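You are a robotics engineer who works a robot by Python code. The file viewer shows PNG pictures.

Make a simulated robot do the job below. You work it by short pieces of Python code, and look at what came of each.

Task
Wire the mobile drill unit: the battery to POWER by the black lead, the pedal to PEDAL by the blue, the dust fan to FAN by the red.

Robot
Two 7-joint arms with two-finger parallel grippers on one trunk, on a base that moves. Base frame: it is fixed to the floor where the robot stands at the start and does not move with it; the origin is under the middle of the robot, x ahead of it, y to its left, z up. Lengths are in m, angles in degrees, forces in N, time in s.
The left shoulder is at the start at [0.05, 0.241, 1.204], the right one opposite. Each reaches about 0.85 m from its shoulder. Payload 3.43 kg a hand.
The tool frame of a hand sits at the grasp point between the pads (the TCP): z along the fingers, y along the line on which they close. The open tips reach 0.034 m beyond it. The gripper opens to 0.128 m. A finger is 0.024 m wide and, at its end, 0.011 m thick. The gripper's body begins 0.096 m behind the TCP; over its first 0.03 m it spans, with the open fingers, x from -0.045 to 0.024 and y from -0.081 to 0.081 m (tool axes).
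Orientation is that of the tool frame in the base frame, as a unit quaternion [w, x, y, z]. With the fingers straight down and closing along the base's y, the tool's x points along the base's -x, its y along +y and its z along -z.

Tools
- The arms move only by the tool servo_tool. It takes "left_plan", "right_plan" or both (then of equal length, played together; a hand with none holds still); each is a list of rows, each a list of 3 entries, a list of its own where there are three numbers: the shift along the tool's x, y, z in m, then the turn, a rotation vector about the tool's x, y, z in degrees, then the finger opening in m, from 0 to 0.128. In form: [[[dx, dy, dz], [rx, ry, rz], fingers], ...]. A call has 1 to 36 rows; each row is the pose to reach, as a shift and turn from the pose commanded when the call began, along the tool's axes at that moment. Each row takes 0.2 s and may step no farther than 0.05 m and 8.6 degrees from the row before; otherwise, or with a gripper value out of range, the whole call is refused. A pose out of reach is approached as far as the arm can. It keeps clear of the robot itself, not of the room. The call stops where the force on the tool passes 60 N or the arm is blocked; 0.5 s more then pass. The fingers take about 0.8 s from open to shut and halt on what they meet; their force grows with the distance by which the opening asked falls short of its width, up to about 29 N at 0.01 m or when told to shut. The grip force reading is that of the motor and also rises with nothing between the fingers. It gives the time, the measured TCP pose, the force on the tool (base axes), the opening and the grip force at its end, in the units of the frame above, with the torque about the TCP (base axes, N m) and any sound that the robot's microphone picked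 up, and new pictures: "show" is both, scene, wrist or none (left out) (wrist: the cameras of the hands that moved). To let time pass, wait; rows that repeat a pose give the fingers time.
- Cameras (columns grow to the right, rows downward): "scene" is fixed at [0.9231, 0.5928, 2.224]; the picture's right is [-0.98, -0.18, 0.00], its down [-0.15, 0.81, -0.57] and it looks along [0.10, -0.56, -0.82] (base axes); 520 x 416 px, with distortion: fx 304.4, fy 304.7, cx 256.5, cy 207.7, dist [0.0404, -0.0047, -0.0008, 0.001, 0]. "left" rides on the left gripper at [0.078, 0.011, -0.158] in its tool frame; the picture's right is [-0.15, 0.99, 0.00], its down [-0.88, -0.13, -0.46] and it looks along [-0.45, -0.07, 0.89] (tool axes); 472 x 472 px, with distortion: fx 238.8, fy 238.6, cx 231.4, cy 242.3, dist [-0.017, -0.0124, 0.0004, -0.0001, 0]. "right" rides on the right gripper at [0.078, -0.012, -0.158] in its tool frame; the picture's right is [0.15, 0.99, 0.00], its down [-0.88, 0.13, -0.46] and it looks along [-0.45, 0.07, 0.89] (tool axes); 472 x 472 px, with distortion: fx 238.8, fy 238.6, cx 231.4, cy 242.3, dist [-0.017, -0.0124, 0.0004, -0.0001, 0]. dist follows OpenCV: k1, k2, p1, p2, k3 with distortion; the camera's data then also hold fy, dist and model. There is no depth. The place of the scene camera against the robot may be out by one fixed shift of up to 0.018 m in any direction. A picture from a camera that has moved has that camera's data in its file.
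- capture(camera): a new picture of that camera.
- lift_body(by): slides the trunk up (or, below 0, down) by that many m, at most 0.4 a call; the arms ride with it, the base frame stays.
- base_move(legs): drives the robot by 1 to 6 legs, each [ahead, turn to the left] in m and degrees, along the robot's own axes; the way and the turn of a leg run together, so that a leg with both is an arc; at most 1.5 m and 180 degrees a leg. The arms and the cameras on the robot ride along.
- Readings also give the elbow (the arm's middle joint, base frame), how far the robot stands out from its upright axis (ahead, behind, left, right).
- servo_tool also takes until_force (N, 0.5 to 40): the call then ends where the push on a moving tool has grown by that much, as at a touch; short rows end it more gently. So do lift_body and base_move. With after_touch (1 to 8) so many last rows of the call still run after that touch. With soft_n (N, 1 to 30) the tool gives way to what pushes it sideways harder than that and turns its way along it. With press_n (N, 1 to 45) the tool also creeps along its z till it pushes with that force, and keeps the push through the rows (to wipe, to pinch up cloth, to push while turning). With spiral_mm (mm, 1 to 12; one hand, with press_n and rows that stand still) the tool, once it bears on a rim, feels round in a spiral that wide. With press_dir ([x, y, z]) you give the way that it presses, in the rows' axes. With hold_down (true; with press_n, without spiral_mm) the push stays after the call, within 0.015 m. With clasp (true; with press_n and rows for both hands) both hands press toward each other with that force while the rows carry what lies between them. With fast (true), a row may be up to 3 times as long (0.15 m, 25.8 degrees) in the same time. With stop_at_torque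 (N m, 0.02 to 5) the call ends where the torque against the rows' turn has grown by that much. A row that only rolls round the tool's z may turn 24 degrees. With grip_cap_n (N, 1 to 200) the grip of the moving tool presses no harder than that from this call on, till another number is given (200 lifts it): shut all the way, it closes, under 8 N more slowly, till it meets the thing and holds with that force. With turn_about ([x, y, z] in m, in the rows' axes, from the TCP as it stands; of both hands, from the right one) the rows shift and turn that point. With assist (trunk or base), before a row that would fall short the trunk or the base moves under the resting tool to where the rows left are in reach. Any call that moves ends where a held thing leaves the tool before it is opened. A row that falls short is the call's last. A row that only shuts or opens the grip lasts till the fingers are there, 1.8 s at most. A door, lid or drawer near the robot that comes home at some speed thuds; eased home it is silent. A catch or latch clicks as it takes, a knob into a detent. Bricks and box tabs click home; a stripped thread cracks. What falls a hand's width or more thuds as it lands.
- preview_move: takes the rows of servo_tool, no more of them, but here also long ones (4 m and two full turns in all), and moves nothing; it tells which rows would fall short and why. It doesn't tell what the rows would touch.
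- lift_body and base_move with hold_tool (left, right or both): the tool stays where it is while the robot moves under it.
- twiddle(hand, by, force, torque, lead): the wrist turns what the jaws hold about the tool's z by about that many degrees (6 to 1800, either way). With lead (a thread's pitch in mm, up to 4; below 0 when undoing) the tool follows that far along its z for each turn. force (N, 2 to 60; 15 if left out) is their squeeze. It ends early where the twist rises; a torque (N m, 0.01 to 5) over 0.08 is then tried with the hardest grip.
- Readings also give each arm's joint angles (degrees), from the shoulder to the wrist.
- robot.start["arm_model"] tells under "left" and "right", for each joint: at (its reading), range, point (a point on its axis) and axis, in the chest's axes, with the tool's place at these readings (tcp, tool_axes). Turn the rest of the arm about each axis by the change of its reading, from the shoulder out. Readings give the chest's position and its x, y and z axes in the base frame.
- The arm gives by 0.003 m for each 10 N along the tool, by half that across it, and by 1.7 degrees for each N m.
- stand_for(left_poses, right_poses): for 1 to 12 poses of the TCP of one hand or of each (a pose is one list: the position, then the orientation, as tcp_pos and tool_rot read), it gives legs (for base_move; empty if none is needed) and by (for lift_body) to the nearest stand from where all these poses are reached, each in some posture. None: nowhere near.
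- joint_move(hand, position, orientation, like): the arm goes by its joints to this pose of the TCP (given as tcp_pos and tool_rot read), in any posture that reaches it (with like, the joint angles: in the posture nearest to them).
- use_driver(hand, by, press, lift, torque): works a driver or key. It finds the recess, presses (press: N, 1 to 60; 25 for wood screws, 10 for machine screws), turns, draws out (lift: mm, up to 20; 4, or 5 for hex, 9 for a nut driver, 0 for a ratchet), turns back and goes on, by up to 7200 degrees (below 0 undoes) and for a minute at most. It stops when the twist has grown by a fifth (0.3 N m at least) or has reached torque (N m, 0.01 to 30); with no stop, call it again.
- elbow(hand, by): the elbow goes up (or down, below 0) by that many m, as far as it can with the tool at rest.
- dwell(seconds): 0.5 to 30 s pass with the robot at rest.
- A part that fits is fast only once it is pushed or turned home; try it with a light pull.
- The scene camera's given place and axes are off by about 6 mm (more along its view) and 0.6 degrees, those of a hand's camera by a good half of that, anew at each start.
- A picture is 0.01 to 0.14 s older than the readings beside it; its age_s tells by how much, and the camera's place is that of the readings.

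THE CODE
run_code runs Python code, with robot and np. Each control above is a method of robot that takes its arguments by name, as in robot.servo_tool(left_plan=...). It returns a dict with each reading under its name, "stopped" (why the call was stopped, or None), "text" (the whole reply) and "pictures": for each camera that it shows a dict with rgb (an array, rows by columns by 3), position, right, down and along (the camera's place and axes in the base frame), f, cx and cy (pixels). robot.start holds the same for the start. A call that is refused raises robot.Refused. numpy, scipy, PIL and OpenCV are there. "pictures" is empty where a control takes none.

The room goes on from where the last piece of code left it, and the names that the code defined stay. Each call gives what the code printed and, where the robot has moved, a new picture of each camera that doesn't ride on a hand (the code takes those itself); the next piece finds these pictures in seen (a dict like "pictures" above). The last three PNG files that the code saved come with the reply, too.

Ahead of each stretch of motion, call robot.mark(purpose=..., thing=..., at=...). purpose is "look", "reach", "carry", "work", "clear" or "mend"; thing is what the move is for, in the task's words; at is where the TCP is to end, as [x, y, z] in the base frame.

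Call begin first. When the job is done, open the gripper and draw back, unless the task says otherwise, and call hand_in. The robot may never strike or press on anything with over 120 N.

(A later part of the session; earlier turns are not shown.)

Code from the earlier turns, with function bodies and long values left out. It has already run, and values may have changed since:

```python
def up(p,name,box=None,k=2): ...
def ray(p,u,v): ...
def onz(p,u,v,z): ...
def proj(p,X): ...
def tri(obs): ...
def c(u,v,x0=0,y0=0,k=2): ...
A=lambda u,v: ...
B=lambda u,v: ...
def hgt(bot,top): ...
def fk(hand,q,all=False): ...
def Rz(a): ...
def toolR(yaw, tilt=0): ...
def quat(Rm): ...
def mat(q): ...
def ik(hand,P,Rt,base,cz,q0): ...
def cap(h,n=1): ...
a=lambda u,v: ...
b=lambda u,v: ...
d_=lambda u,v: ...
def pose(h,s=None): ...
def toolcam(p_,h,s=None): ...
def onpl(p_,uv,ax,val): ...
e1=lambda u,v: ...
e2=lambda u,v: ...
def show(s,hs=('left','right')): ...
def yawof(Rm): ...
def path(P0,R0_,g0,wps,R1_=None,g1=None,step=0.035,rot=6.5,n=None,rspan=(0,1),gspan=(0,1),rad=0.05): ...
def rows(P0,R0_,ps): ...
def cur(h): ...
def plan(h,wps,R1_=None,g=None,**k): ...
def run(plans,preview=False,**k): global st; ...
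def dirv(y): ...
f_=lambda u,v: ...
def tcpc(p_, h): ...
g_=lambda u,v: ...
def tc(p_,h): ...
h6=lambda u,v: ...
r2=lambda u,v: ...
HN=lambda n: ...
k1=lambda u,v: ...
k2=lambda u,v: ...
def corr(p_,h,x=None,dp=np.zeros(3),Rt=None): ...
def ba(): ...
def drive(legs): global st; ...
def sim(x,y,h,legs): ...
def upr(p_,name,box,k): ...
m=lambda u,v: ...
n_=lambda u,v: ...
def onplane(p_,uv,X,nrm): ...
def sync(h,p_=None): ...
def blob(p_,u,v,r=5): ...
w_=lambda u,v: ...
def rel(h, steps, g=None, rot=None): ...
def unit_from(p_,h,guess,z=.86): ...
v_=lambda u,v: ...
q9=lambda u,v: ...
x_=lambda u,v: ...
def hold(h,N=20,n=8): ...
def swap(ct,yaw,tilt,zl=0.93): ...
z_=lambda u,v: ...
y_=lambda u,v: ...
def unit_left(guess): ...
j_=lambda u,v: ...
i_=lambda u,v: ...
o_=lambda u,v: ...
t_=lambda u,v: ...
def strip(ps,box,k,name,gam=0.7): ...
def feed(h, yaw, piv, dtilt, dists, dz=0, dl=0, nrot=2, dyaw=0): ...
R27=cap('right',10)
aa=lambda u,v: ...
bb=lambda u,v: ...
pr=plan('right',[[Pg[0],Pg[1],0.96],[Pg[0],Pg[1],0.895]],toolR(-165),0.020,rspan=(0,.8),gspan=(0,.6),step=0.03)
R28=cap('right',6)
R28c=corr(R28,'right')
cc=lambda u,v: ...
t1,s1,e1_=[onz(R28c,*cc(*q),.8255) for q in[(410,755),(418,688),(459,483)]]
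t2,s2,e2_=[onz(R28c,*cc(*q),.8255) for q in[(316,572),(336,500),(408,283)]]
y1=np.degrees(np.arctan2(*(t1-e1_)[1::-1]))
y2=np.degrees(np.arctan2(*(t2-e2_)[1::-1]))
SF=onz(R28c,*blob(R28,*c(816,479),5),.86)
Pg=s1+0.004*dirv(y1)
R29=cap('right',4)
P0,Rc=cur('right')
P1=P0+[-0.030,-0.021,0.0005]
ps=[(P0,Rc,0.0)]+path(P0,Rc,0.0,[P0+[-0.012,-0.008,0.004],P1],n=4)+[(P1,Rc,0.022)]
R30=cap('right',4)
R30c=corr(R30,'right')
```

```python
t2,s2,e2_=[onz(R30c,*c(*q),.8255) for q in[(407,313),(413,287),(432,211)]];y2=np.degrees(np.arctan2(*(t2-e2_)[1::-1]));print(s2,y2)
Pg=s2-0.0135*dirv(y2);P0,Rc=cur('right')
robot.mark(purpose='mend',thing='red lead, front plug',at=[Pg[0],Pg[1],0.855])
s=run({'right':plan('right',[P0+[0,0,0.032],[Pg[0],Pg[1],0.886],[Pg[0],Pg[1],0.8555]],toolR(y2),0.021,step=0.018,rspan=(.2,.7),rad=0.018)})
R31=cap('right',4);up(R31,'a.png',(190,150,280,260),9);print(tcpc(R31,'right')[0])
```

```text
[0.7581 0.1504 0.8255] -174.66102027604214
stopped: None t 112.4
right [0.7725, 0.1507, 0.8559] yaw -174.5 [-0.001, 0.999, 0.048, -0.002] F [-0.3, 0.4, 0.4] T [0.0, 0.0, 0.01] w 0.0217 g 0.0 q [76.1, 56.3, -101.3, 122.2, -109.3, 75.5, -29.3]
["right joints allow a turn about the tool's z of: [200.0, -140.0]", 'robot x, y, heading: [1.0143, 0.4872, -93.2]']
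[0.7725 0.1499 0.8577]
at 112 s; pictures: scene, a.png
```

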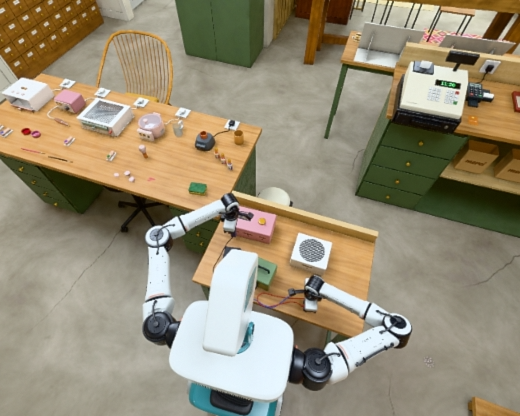

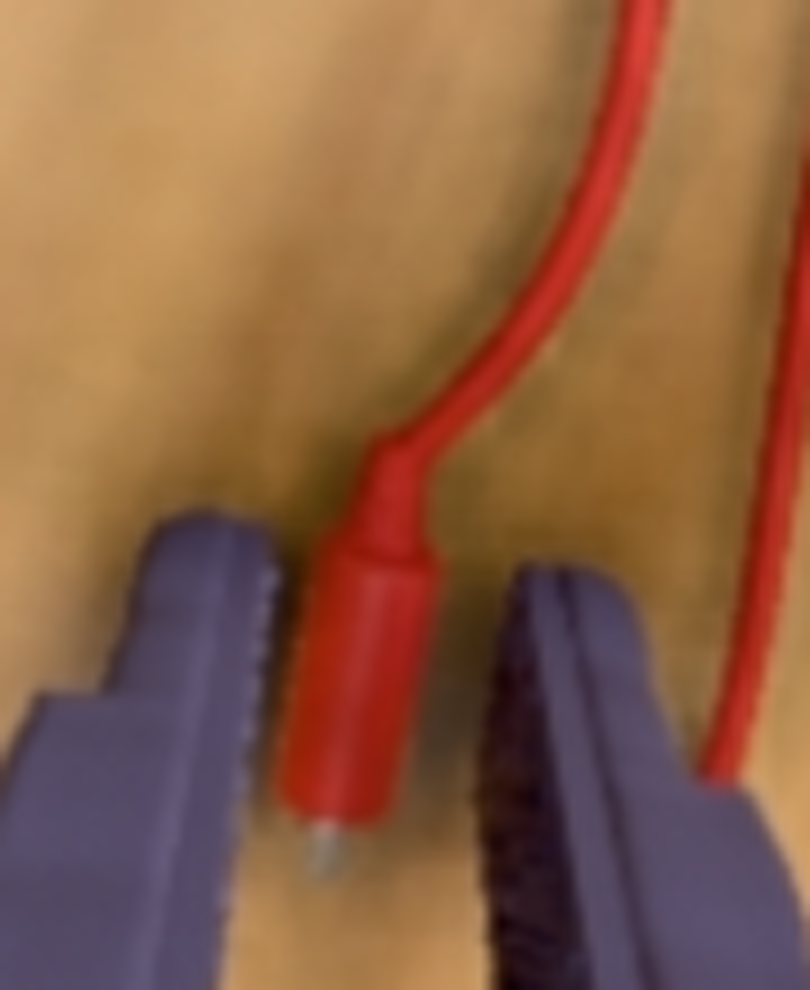

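```python
sync('right',R31);P0,Rc=cur('right')
robot.mark(purpose='mend',thing='red lead, over the blue',at=[0.849,0.037,0.856])
Pq=P0+Rc@[0,-0.0012,0.0015]
Pe=np.array([0.849,0.037,0.8565])
ps=[(Pq,Rc,0.021),(Pq,Rc,0.0)]+path(Pq,Rc,0.0,[Pq+[0.008,-0.004,0.055],Pe+[0.003,0.006,0.055],Pe],toolR(-125),step=0.022,rspan=(.1,.85),rad=0.035)
run({'right':ps},preview=True)
s=run({'right':ps})
R32=cap('right',4);up(R32,'r.png');Sx=cap('scene',6);up(Sx,'s.png',(240,240,350,330),9);print(tcpc(R32,'right')[0])
```

```text
15 every row is in reach
stopped: None t 115.9
right [0.8523, 0.0396, 0.8538] yaw -125.0 [0.003, 0.887, 0.462, -0.001] F [0.2, 0.0, 1.2] T [0.02, 0.01, 0.03] w 0.0108 g 29.2 q [78.8, 33.3, -99.5, 95.5, -101.5, 75.2, -83.7]
["right joints allow a turn about the tool's z of: [260.0, -90.0]", 'robot x, y, heading: [1.0143, 0.4872, -93.2]']
[0.852  0.0381 0.8544]
at 116 s; pictures: scene, r.png, s.png
```

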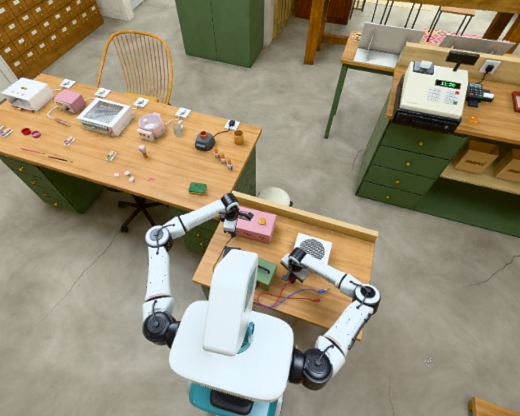

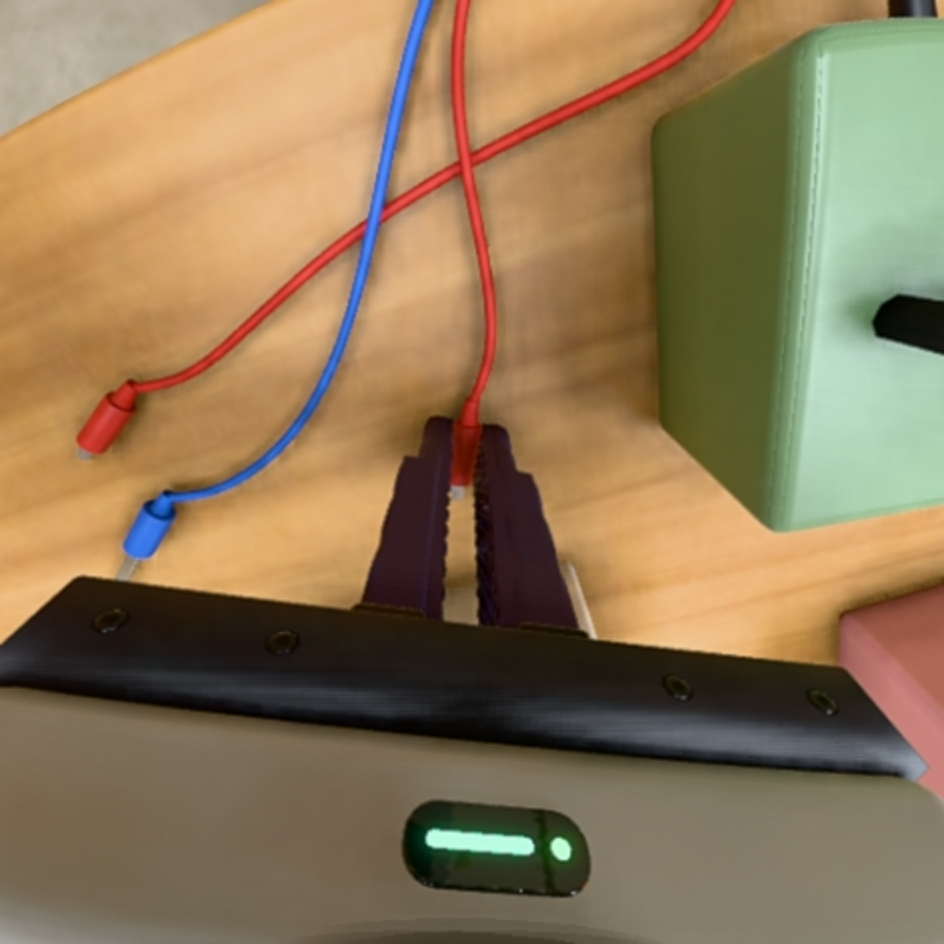

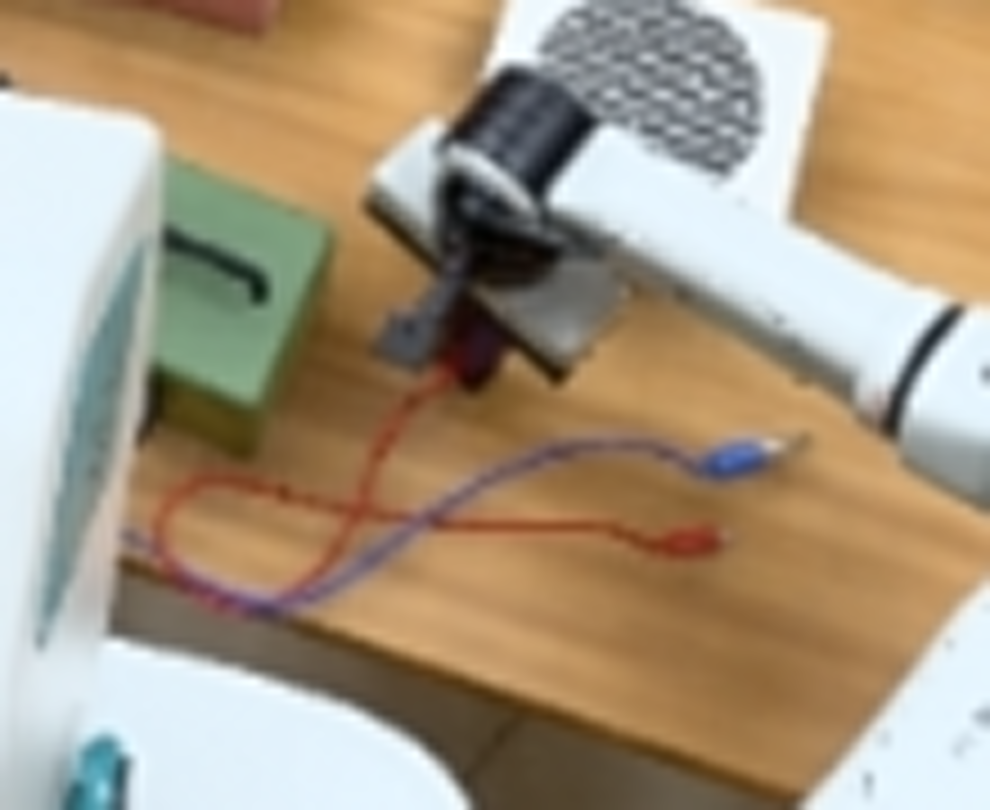

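```python
R32c=corr(R32,'right');R30c=corr(R30,'right')
print([onz(R32c,*c(*q),.827) for q in[(122,578),(138,548),(158,510),(165,497)]])
sb,eb=onz(R32c,*c(137,548),.827),onz(R32c,*c(158,510),.827);yb=np.degrees(np.arctan2(*(sb-eb)[1::-1]));print(yb)
sync('right',R32);P0,Rc=cur('right')
Pg=sb-0.014*dirv(yb)
robot.mark(purpose='mend',thing='blue lead, free plug',at=[Pg[0],Pg[1],0.855])
ps=[(P0,Rc,0.023)]+path(P0,Rc,0.023,[P0+[0,0,0.05],[Pg[0],Pg[1],0.905],[Pg[0],Pg[1],0.882]],toolR(yb),0.028,step=0.028,rspan=(.15,.85),rad=0.025)
s=run({'right':ps})
R33=cap('right',4);up(R33,'r.png');up(R33,'a.png',(190,150,280,270),8);print(tcpc(R33,'right')[0])
```

```text
[array([0.675 , 0.0512, 0.827 ]), array([0.6949, 0.0609, 0.827 ]), array([0.7179, 0.0724, 0.827 ]), array([0.7254, 0.0761, 0.827 ])]
-154.3237631985707
stopped: None t 118.8
right [0.7048, 0.0688, 0.8831] yaw -154.1 [-0.002, 0.975, 0.224, -0.002] F [0.3, 0.4, -0.6] T [0.01, -0.02, 0.01] w 0.0279 g 0.0 q [82.1, 57.7, -98.9, 104.8, -98.3, 76.3, -70.6]
["right joints allow a turn about the tool's z of: [240.0, -100.0]", 'robot x, y, heading: [1.0143, 0.4872, -93.2]']
[0.7043 0.0671 0.8836]
at 119 s; pictures: scene, r.png, a.png
```

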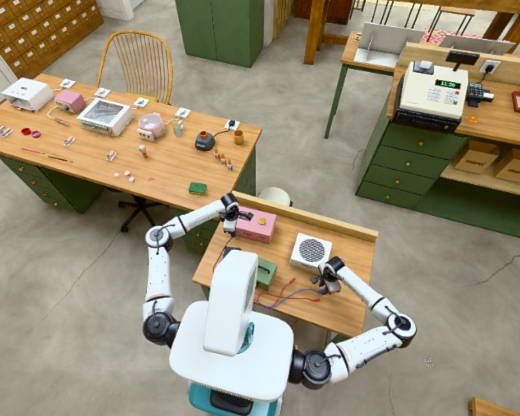

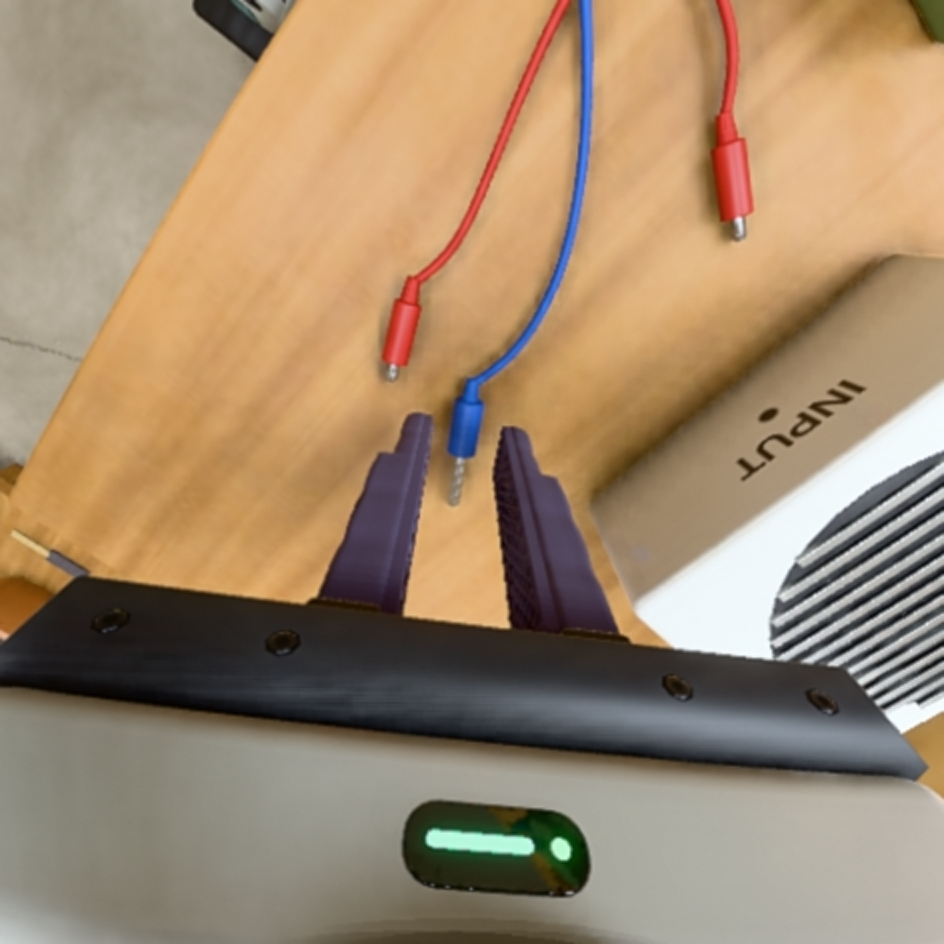

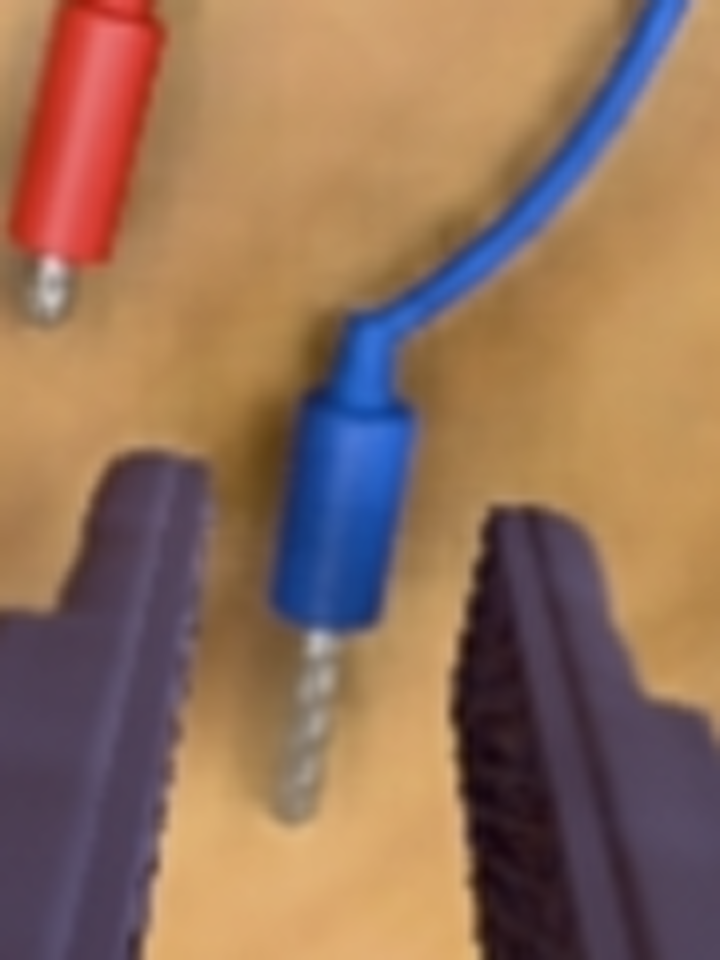

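```python
R33c=corr(R33,'right');dd=lambda u,v:c(u,v,190,150,8)
tp,sb,eb=[onz(R33c,*dd(*q),.827) for q in[(294,818),(326,608),(358,405)]];yb=np.degrees(np.arctan2(*(tp-eb)[1::-1]));print(sb,yb)
sync('right',R33);Pg=sb-0.0135*dirv(yb);Pg[2]=0.8558
ps=plan('right',[Pg],toolR(yb),n=4,rspan=(0,.6));ps.append((Pg,toolR(yb),0.0))
Pe=np.array([0.927,-0.105,0.859])
ps+=path(Pg,toolR(yb),0.0,[Pg+[0.012,0,0.11],[0.80,-0.045,0.968],Pe+[0,0,0.109],Pe],toolR(-92),step=0.03,rspan=(.15,.8),rad=0.035)
run({'right':ps},preview=True)
```

```text
[0.6933 0.0612 0.827 ] -153.5652516619581
24 every row is in reach
at 119 s; pictures: scene
```

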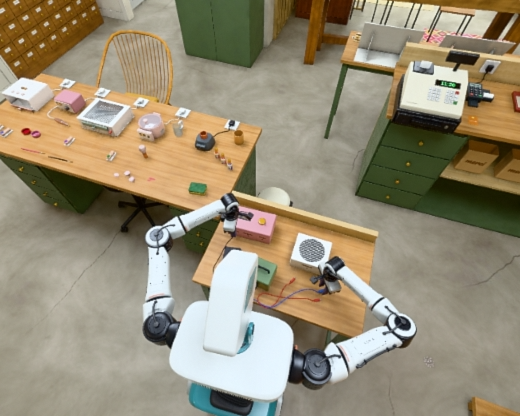

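```python
robot.mark(purpose='mend',thing='blue lead, over the red',at=Pe.tolist())
s=run({'right':ps})
R34=cap('right',4);up(R34,'r.png');Sx=cap('scene',6);up(Sx,'s.png',(240,230,350,330),9);print(tcpc(R34,'right')[0])
L26=cap('left',4);up(L26,'l.png')
```

```text
stopped: None t 124.8
right [0.9269, -0.1063, 0.8596] yaw -92.1 [0.001, 0.72, 0.694, 0.004] F [0.1, -0.7, 1.0] T [0.06, 0.04, 0.03] w 0.0127 g 29.2 q [79.2, 0.2, -96.1, 36.9, -91.4, 77.6, -143.6]
["right joints allow a turn about the tool's z of: [310.0, -20.0]", 'robot x, y, heading: [1.0143, 0.4872, -93.2]']
[ 0.9263 -0.1059  0.8607]
at 125 s; pictures: scene, r.png, s.png, l.png
```

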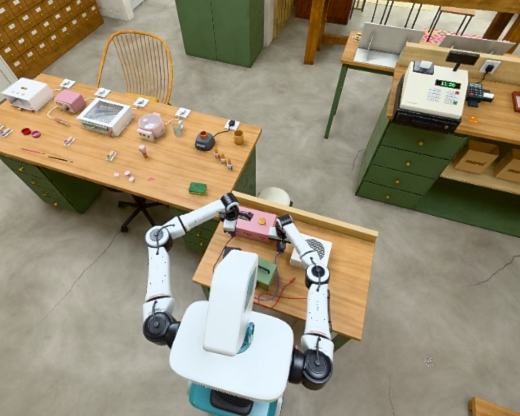

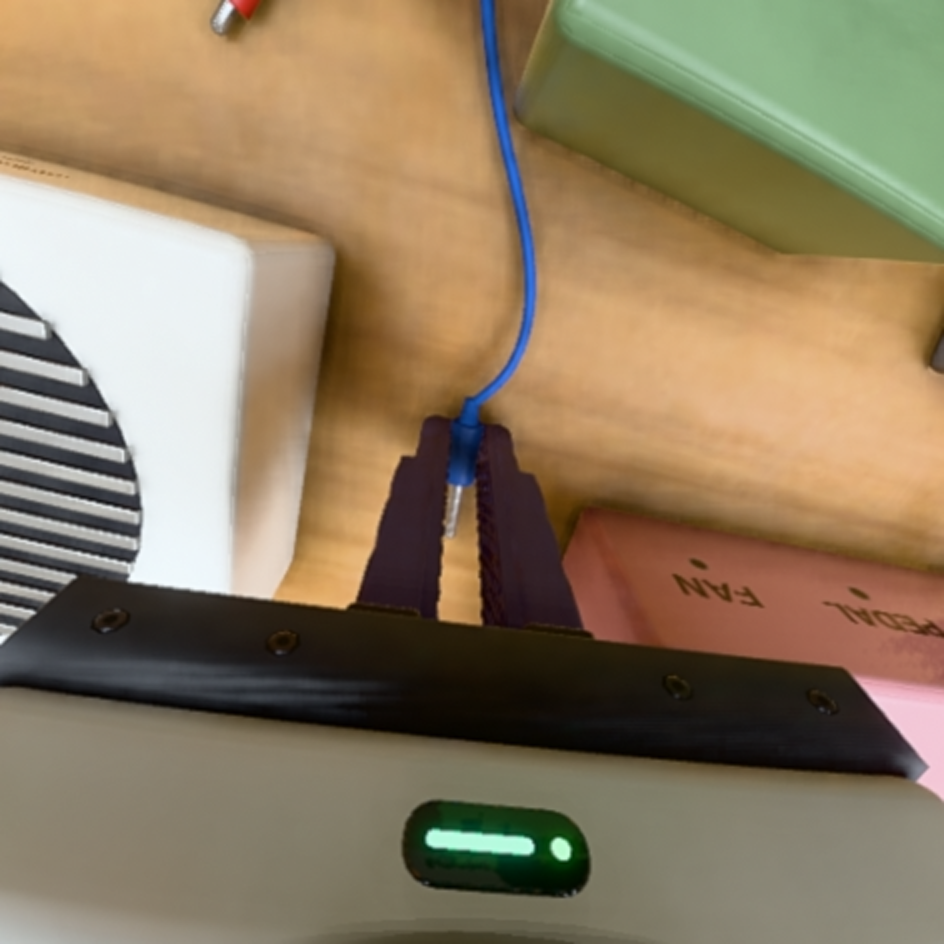

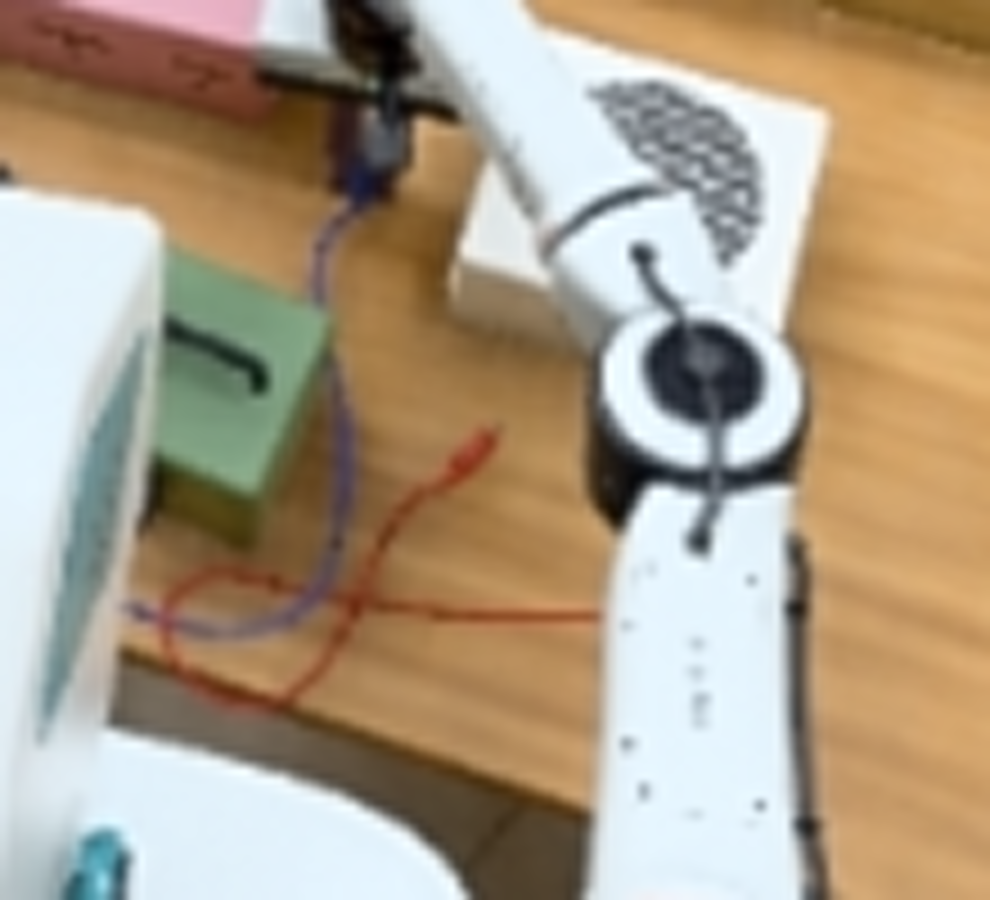

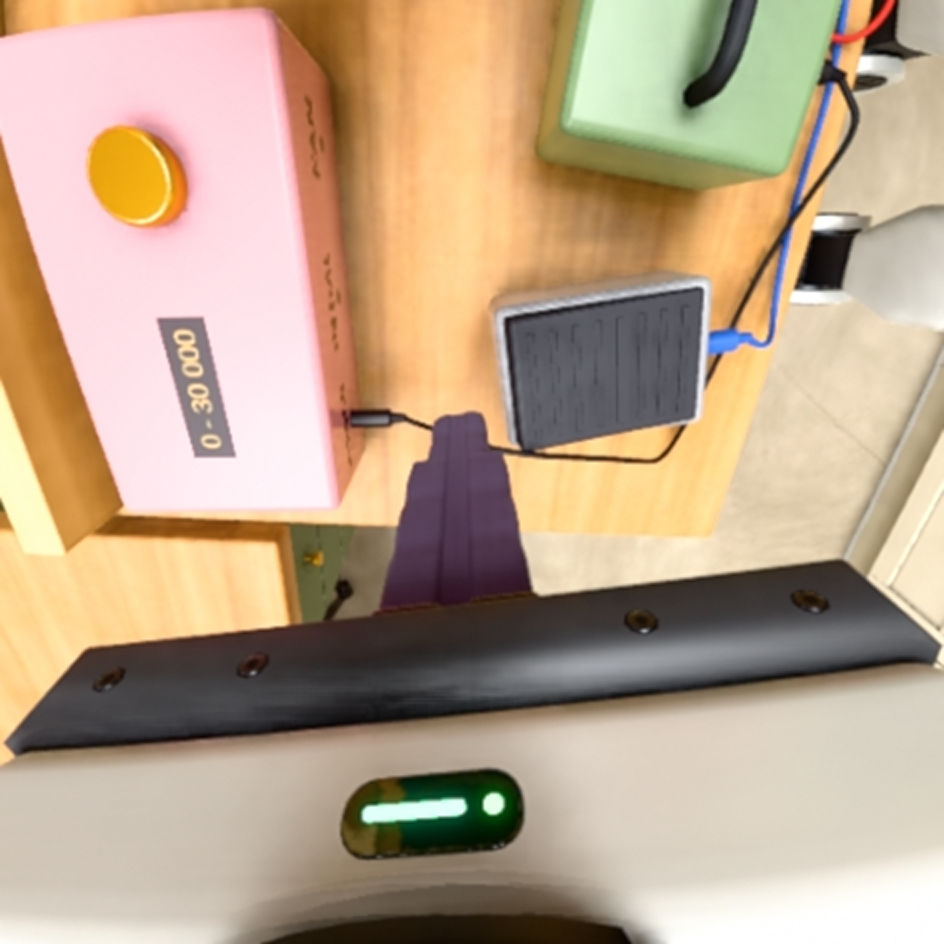

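```python
R34c=corr(R34,'right');L26c=corr(L26,'left')
UF,UP=onz(R34c,*blob(R34,*c(699,563),4),.86),onz(R34c,*blob(R34,*c(858,592),4),.86);print(UF,UP,np.degrees(np.arctan2(*(UP-UF)[1::-1])))
print('unit top',[onz(L26c,*c(*q),.908) for q in[(122,505),(335,505),(270,12),(3,40),(30,170)]])
t2,s2,e2_=[onz(R33c,*c(*q),.8255) for q in[(739,238),(737,212),(729,147)]];y2=np.degrees(np.arctan2(*(t2-e2_)[1::-1]));print(t2,s2,y2,onz(R34c,*c(218,30),.8255))
sync('right',R34);sync('left',L26);P0,Rc=cur('right')
Pq=P0-[0,0,0.0042]
robot.mark(purpose='clear',thing='blue plug, set down',at=Pq.tolist())
s=run({'right':[(Pq,Rc,0.0),(Pq,Rc,0.028)]})
Pg=s2-0.0175*dirv(y2)
robot.mark(purpose='reach',thing='red lead, front plug',at=[Pg[0],Pg[1],0.855])
pr=path(Pq,Rc,0.028,[Pq+[0,0.003,0.10],[Pg[0],Pg[1],0.956],[Pg[0],Pg[1],0.885]],toolR(y2),0.024,step=0.03,rspan=(.2,.8),rad=0.03)
pl=plan('left',[[1.075,-0.15,1.0]],toolR(-3),n=len(pr)-4)
pl=[(*cur('left'),0.0)]*4+pl
run({'left':pl,'right':pr},preview=True)
s=run({'left':pl,'right':pr})
R35=cap('right',4);up(R35,'r.png');up(R35,'a.png',(190,150,280,270),8);print(tcpc(R35,'right')[0])
```

```text
[ 1.0243 -0.1319  0.86  ] [ 1.0985 -0.1391  0.86  ] -5.499169711312477
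unit top [array([ 1.1971, -0.2825,  0.908 ]), array([ 1.2105, -0.154 ,  0.908 ]), array([ 0.9867, -0.1311,  0.908 ]), array([ 0.9746, -0.2477,  0.908 ]), array([ 1.0256, -0.2542,  0.908 ])]
[0.8325 0.0225 0.8255] [0.8384 0.0301 0.8255] -125.6754753360522 [0.8347 0.0231 0.8255]
stopped: None t 125.7
right [0.9265, -0.1056, 0.8551] yaw -92.1 [0.001, 0.72, 0.694, 0.004] F [0.1, 0.1, -0.5] T [0.0, -0.03, 0.03] w 0.0277 g 0.0 q [78.6, -0.4, -96.1, 35.5, -91.4, 77.3, -144.3]
["right joints allow a turn about the tool's z of: [310.0, -20.0]", 'robot x, y, heading: [1.0144, 0.4872, -93.2]']
13 every row is in reach
stopped: None t 129.2
left [1.0748, -0.1493, 0.9988] yaw -2.9 [-0.001, 0.025, 1.0, -0.001] F [-0.3, -0.7, -0.7] T [-0.04, -0.01, 0.01] w 0.0 g 20.4 q [91.5, -1.3, -90.7, 26.5, -88.6, 90.8, -61.9]
right [0.8496, 0.0457, 0.8837] yaw -126.0 [0.002, 0.891, 0.454, -0.004] F [0.4, 0.4, -0.4] T [0.0, 0.01, 0.01] w 0.0237 g 0.0 q [82.3, 34.9, -98.5, 99.4, -99.1, 78.5, -81.2]
["left joints allow a turn about the tool's z of: [110.0, -230.0]", "right joints allow a turn about the tool's z of: [260.0, -90.0]", 'robot x, y, heading: [1.0143, 0.4872, -93.2]']
[0.85   0.0429 0.8854]
at 129 s; pictures: scene, r.png, a.png
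```

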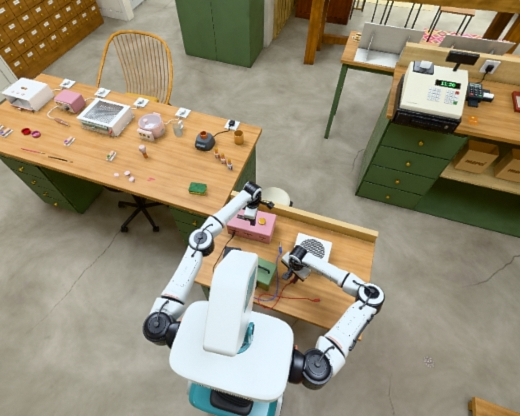

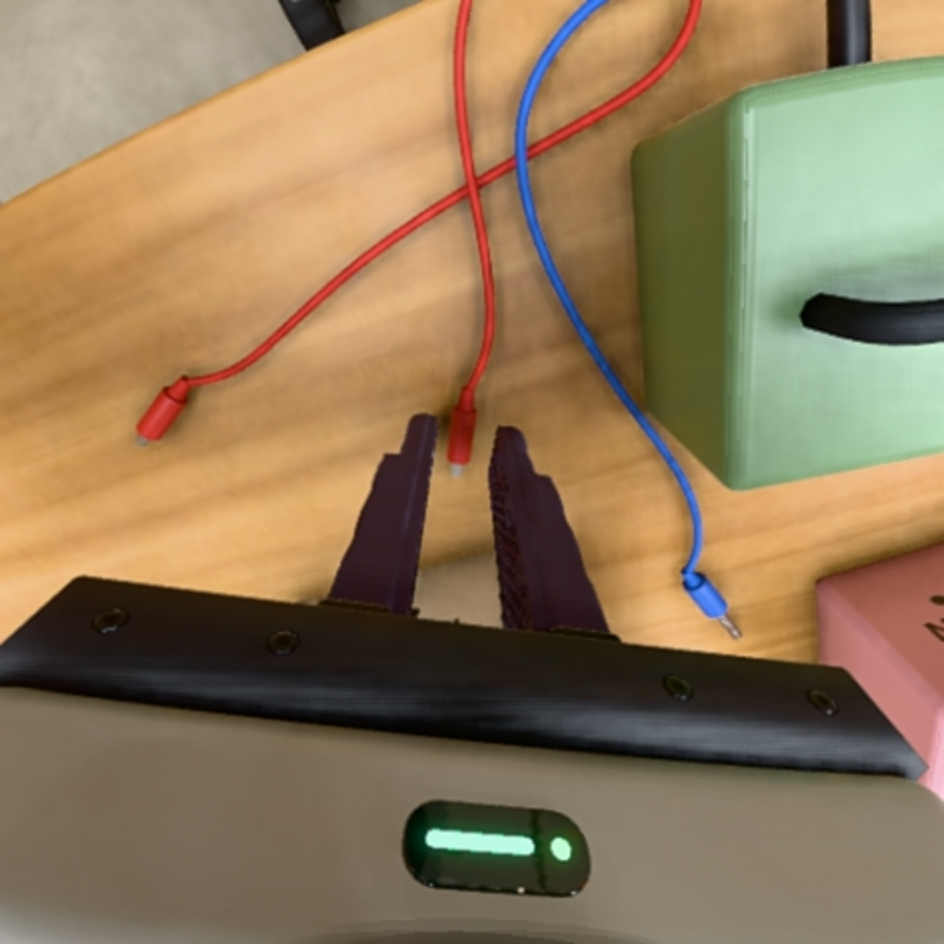

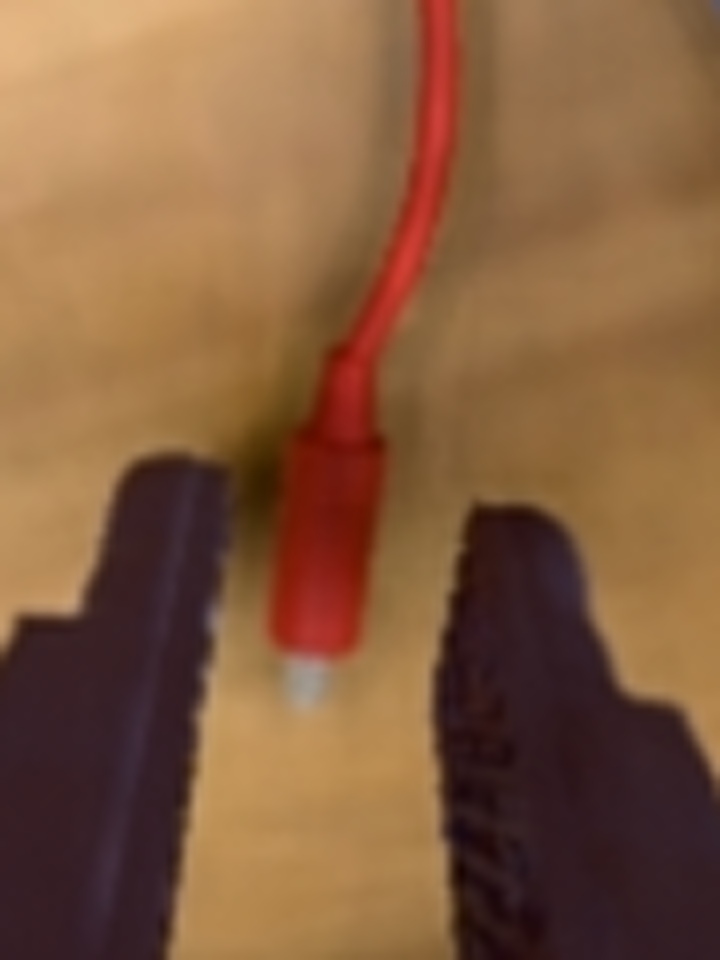

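```python
R35c=corr(R35,'right')
tp,s2,e2_=[onz(R35c,*dd(*q),.8255) for q in[(302,705),(313,641),(338,440)]];y2=np.degrees(np.arctan2(*(tp-e2_)[1::-1]));print(s2,y2,np.linalg.norm(tp-s2),np.linalg.norm(e2_-s2))
sync('right',R35);Pg=s2-0.0175*dirv(y2);Pg[2]=0.8556
s=run({'right':plan('right',[Pg],toolR(y2),n=4,rspan=(0,.6))})
R36=cap('right',4);up(R36,'a.png',(190,160,280,260),10);print(tcpc(R36,'right')[0])
```

```text
[0.8388 0.0275 0.8255] -124.53756514021158 0.008897203147904353 0.025943761857045465
stopped: None t 130.4
right [0.848, 0.0434, 0.8556] yaw -124.5 [-0.002, 0.885, 0.466, 0.001] F [-0.1, 0.2, 0.6] T [0.0, 0.0, 0.03] w 0.0237 g 0.2 q [79.4, 34.0, -99.7, 96.3, -100.6, 75.7, -84.3]
["right joints allow a turn about the tool's z of: [260.0, -80.0]", 'robot x, y, heading: [1.0143, 0.4872, -93.2]']
[0.8463 0.0413 0.8556]
at 130 s; pictures: scene, a.png
```

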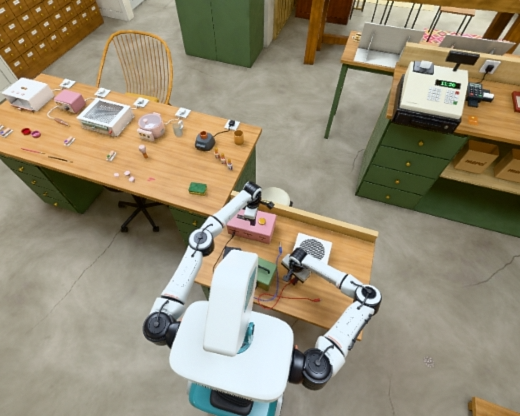

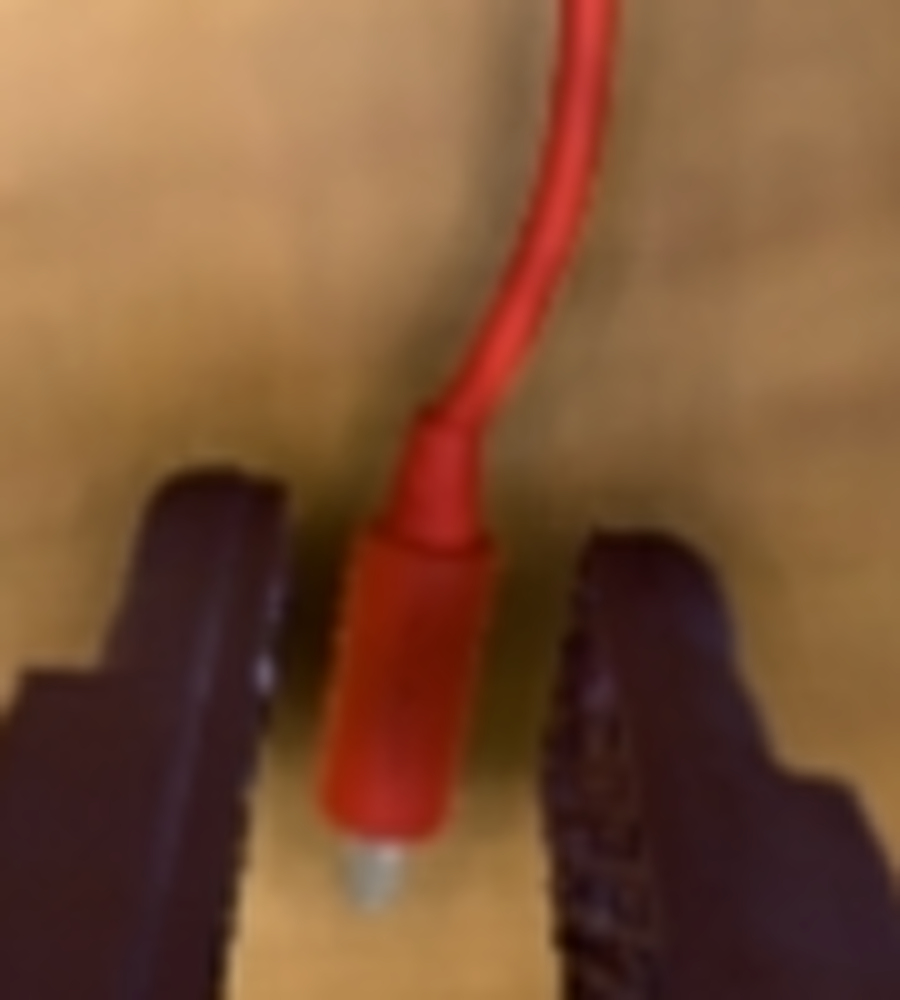

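```python
sync('right',R36);P0,Rc=cur('right')
Pq=P0+Rc@[0.0013,-0.0004,0.0006]
s=run({'right':[(Pq,Rc,0.024),(Pq,Rc,0.0)]})
R37=cap('right',6);print(tcpc(R37,'right')[0])
robot.mark(purpose='carry',thing='red lead to FAN',at=[1.027,-0.11,0.89])
pr=plan('right',[Pq+[0.01,0.015,0.15],[1.0,0.075,1.085]],toolR(-95),step=0.03,rspan=(.15,.9),rad=0.07)
run({'right':pr},preview=True)
s=run({'right':pr})
R38=cap('right',6);up(R38,'r.png');strip([R37,R38],(212,195,248,262),14,'a.png');print(tcpc(R38,'right')[0])
Sx=cap('scene',6);up(Sx,'s.png',(240,230,350,330),9)
```

```text
stopped: None t 131.3
right [0.8497, 0.0444, 0.8538] yaw -124.3 [-0.001, 0.884, 0.467, 0.001] F [-0.6, -0.3, -0.4] T [-0.04, 0.01, -0.01] w 0.0102 g 28.9 q [79.3, 34.0, -99.7, 96.6, -100.8, 75.6, -83.9]
["right joints allow a turn about the tool's z of: [260.0, -80.0]", 'robot x, y, heading: [1.0143, 0.4872, -93.2]']
[0.8487 0.0434 0.8554]
13 every row is in reach
stopped: None t 134.5
right [1.0011, 0.0773, 1.0842] yaw -94.9 [0.003, 0.737, 0.676, 0.0] F [-0.2, -0.5, -1.0] T [0.01, 0.01, 0.01] w 0.0102 g 28.6 q [100.4, 12.3, -84.8, 93.6, -79.5, 96.5, -95.8]
["right joints allow a turn about the tool's z of: [310.0, -70.0]", 'robot x, y, heading: [1.0143, 0.4872, -93.2]']
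[1.0002 0.078  1.0848]
at 135 s; pictures: scene, r.png, a.png, s.png
```

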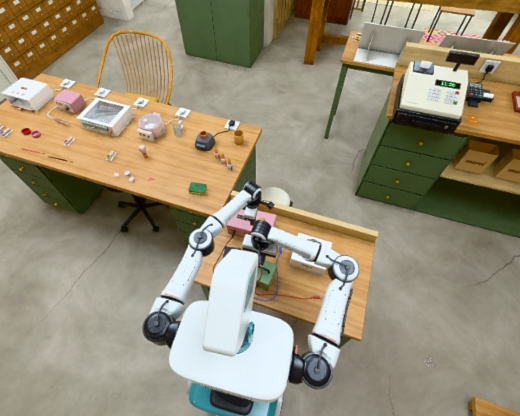

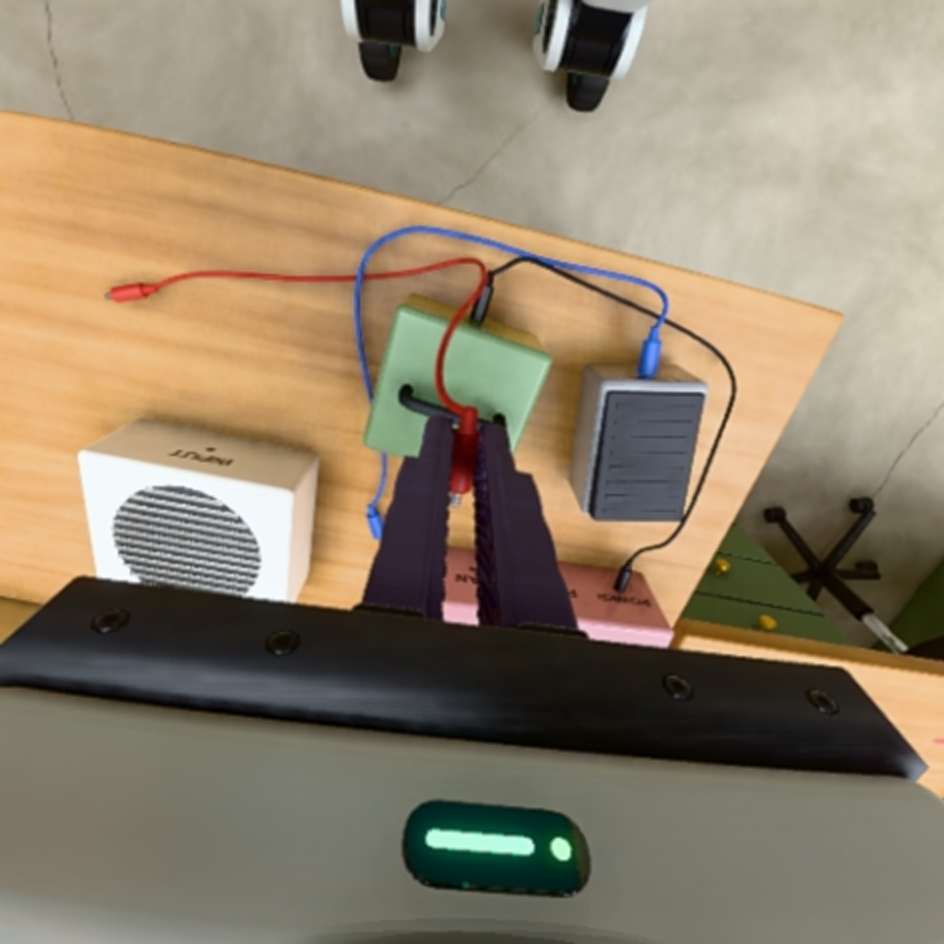

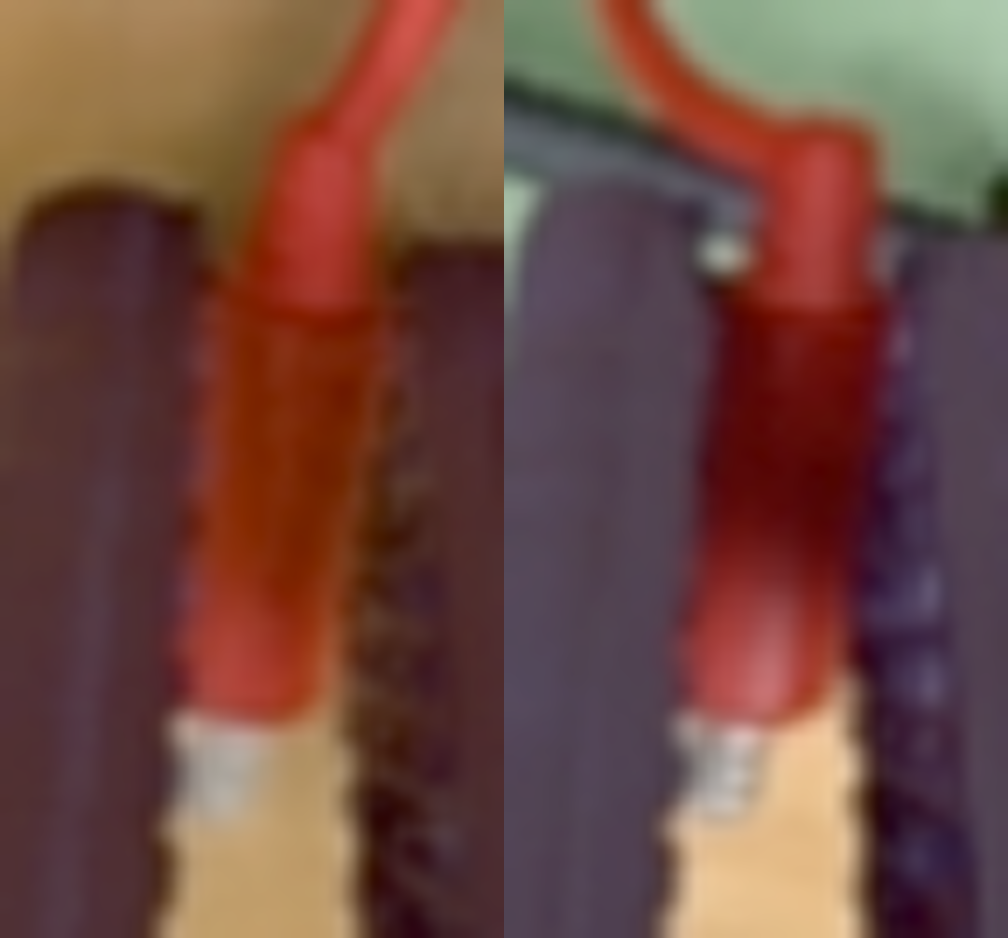

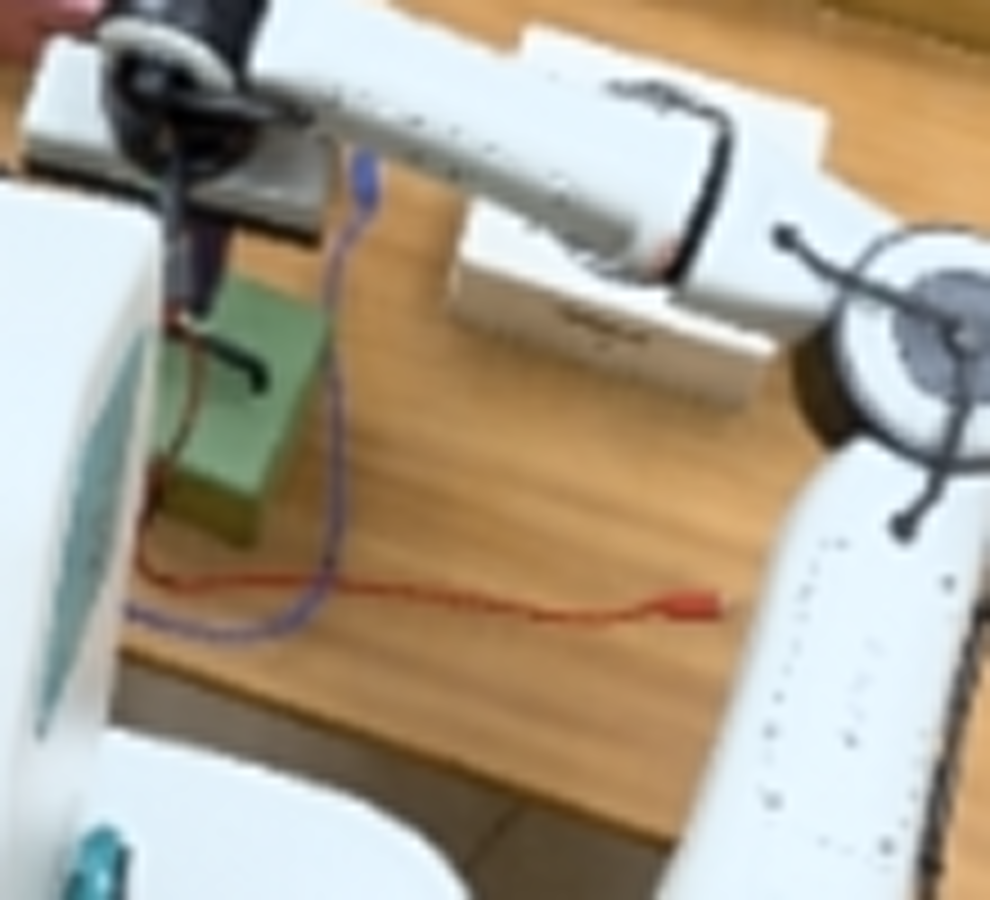

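```python
robot.mark(purpose='carry',thing='red lead to FAN',at=[1.027,-0.11,0.89])
s=drive([[0.142,-2]])
R39=cap('right',6);L27=cap('left',6);up(R39,'r.png');up(L27,'l.png');print(tcpc(R39,'right')[0],tcpc(L27,'left')[0])
```

```text
stopped: None t 136.5
left [1.0468, -0.296, 0.9992] yaw -4.4 [-0.001, 0.038, 0.999, 0.0] F [0.1, -0.1, -0.5] T [-0.01, -0.01, 0.01] w 0.0 g 20.3 q [91.2, -1.2, -90.8, 26.6, -88.7, 90.6, -61.9]
right [0.9787, -0.0666, 1.0839] yaw -96.6 [0.0, 0.747, 0.665, 0.003] F [-0.2, -0.1, 0.5] T [0.02, 0.01, -0.01] w 0.0102 g 28.3 q [100.4, 12.0, -84.8, 93.1, -79.3, 96.7, -96.0]
['robot x, y, heading: [1.009, 0.3472, -94.6]']
[ 0.9806 -0.0665  1.0845] [ 1.0461 -0.2959  0.9975]
at 136 s; pictures: scene, r.png, l.png
```

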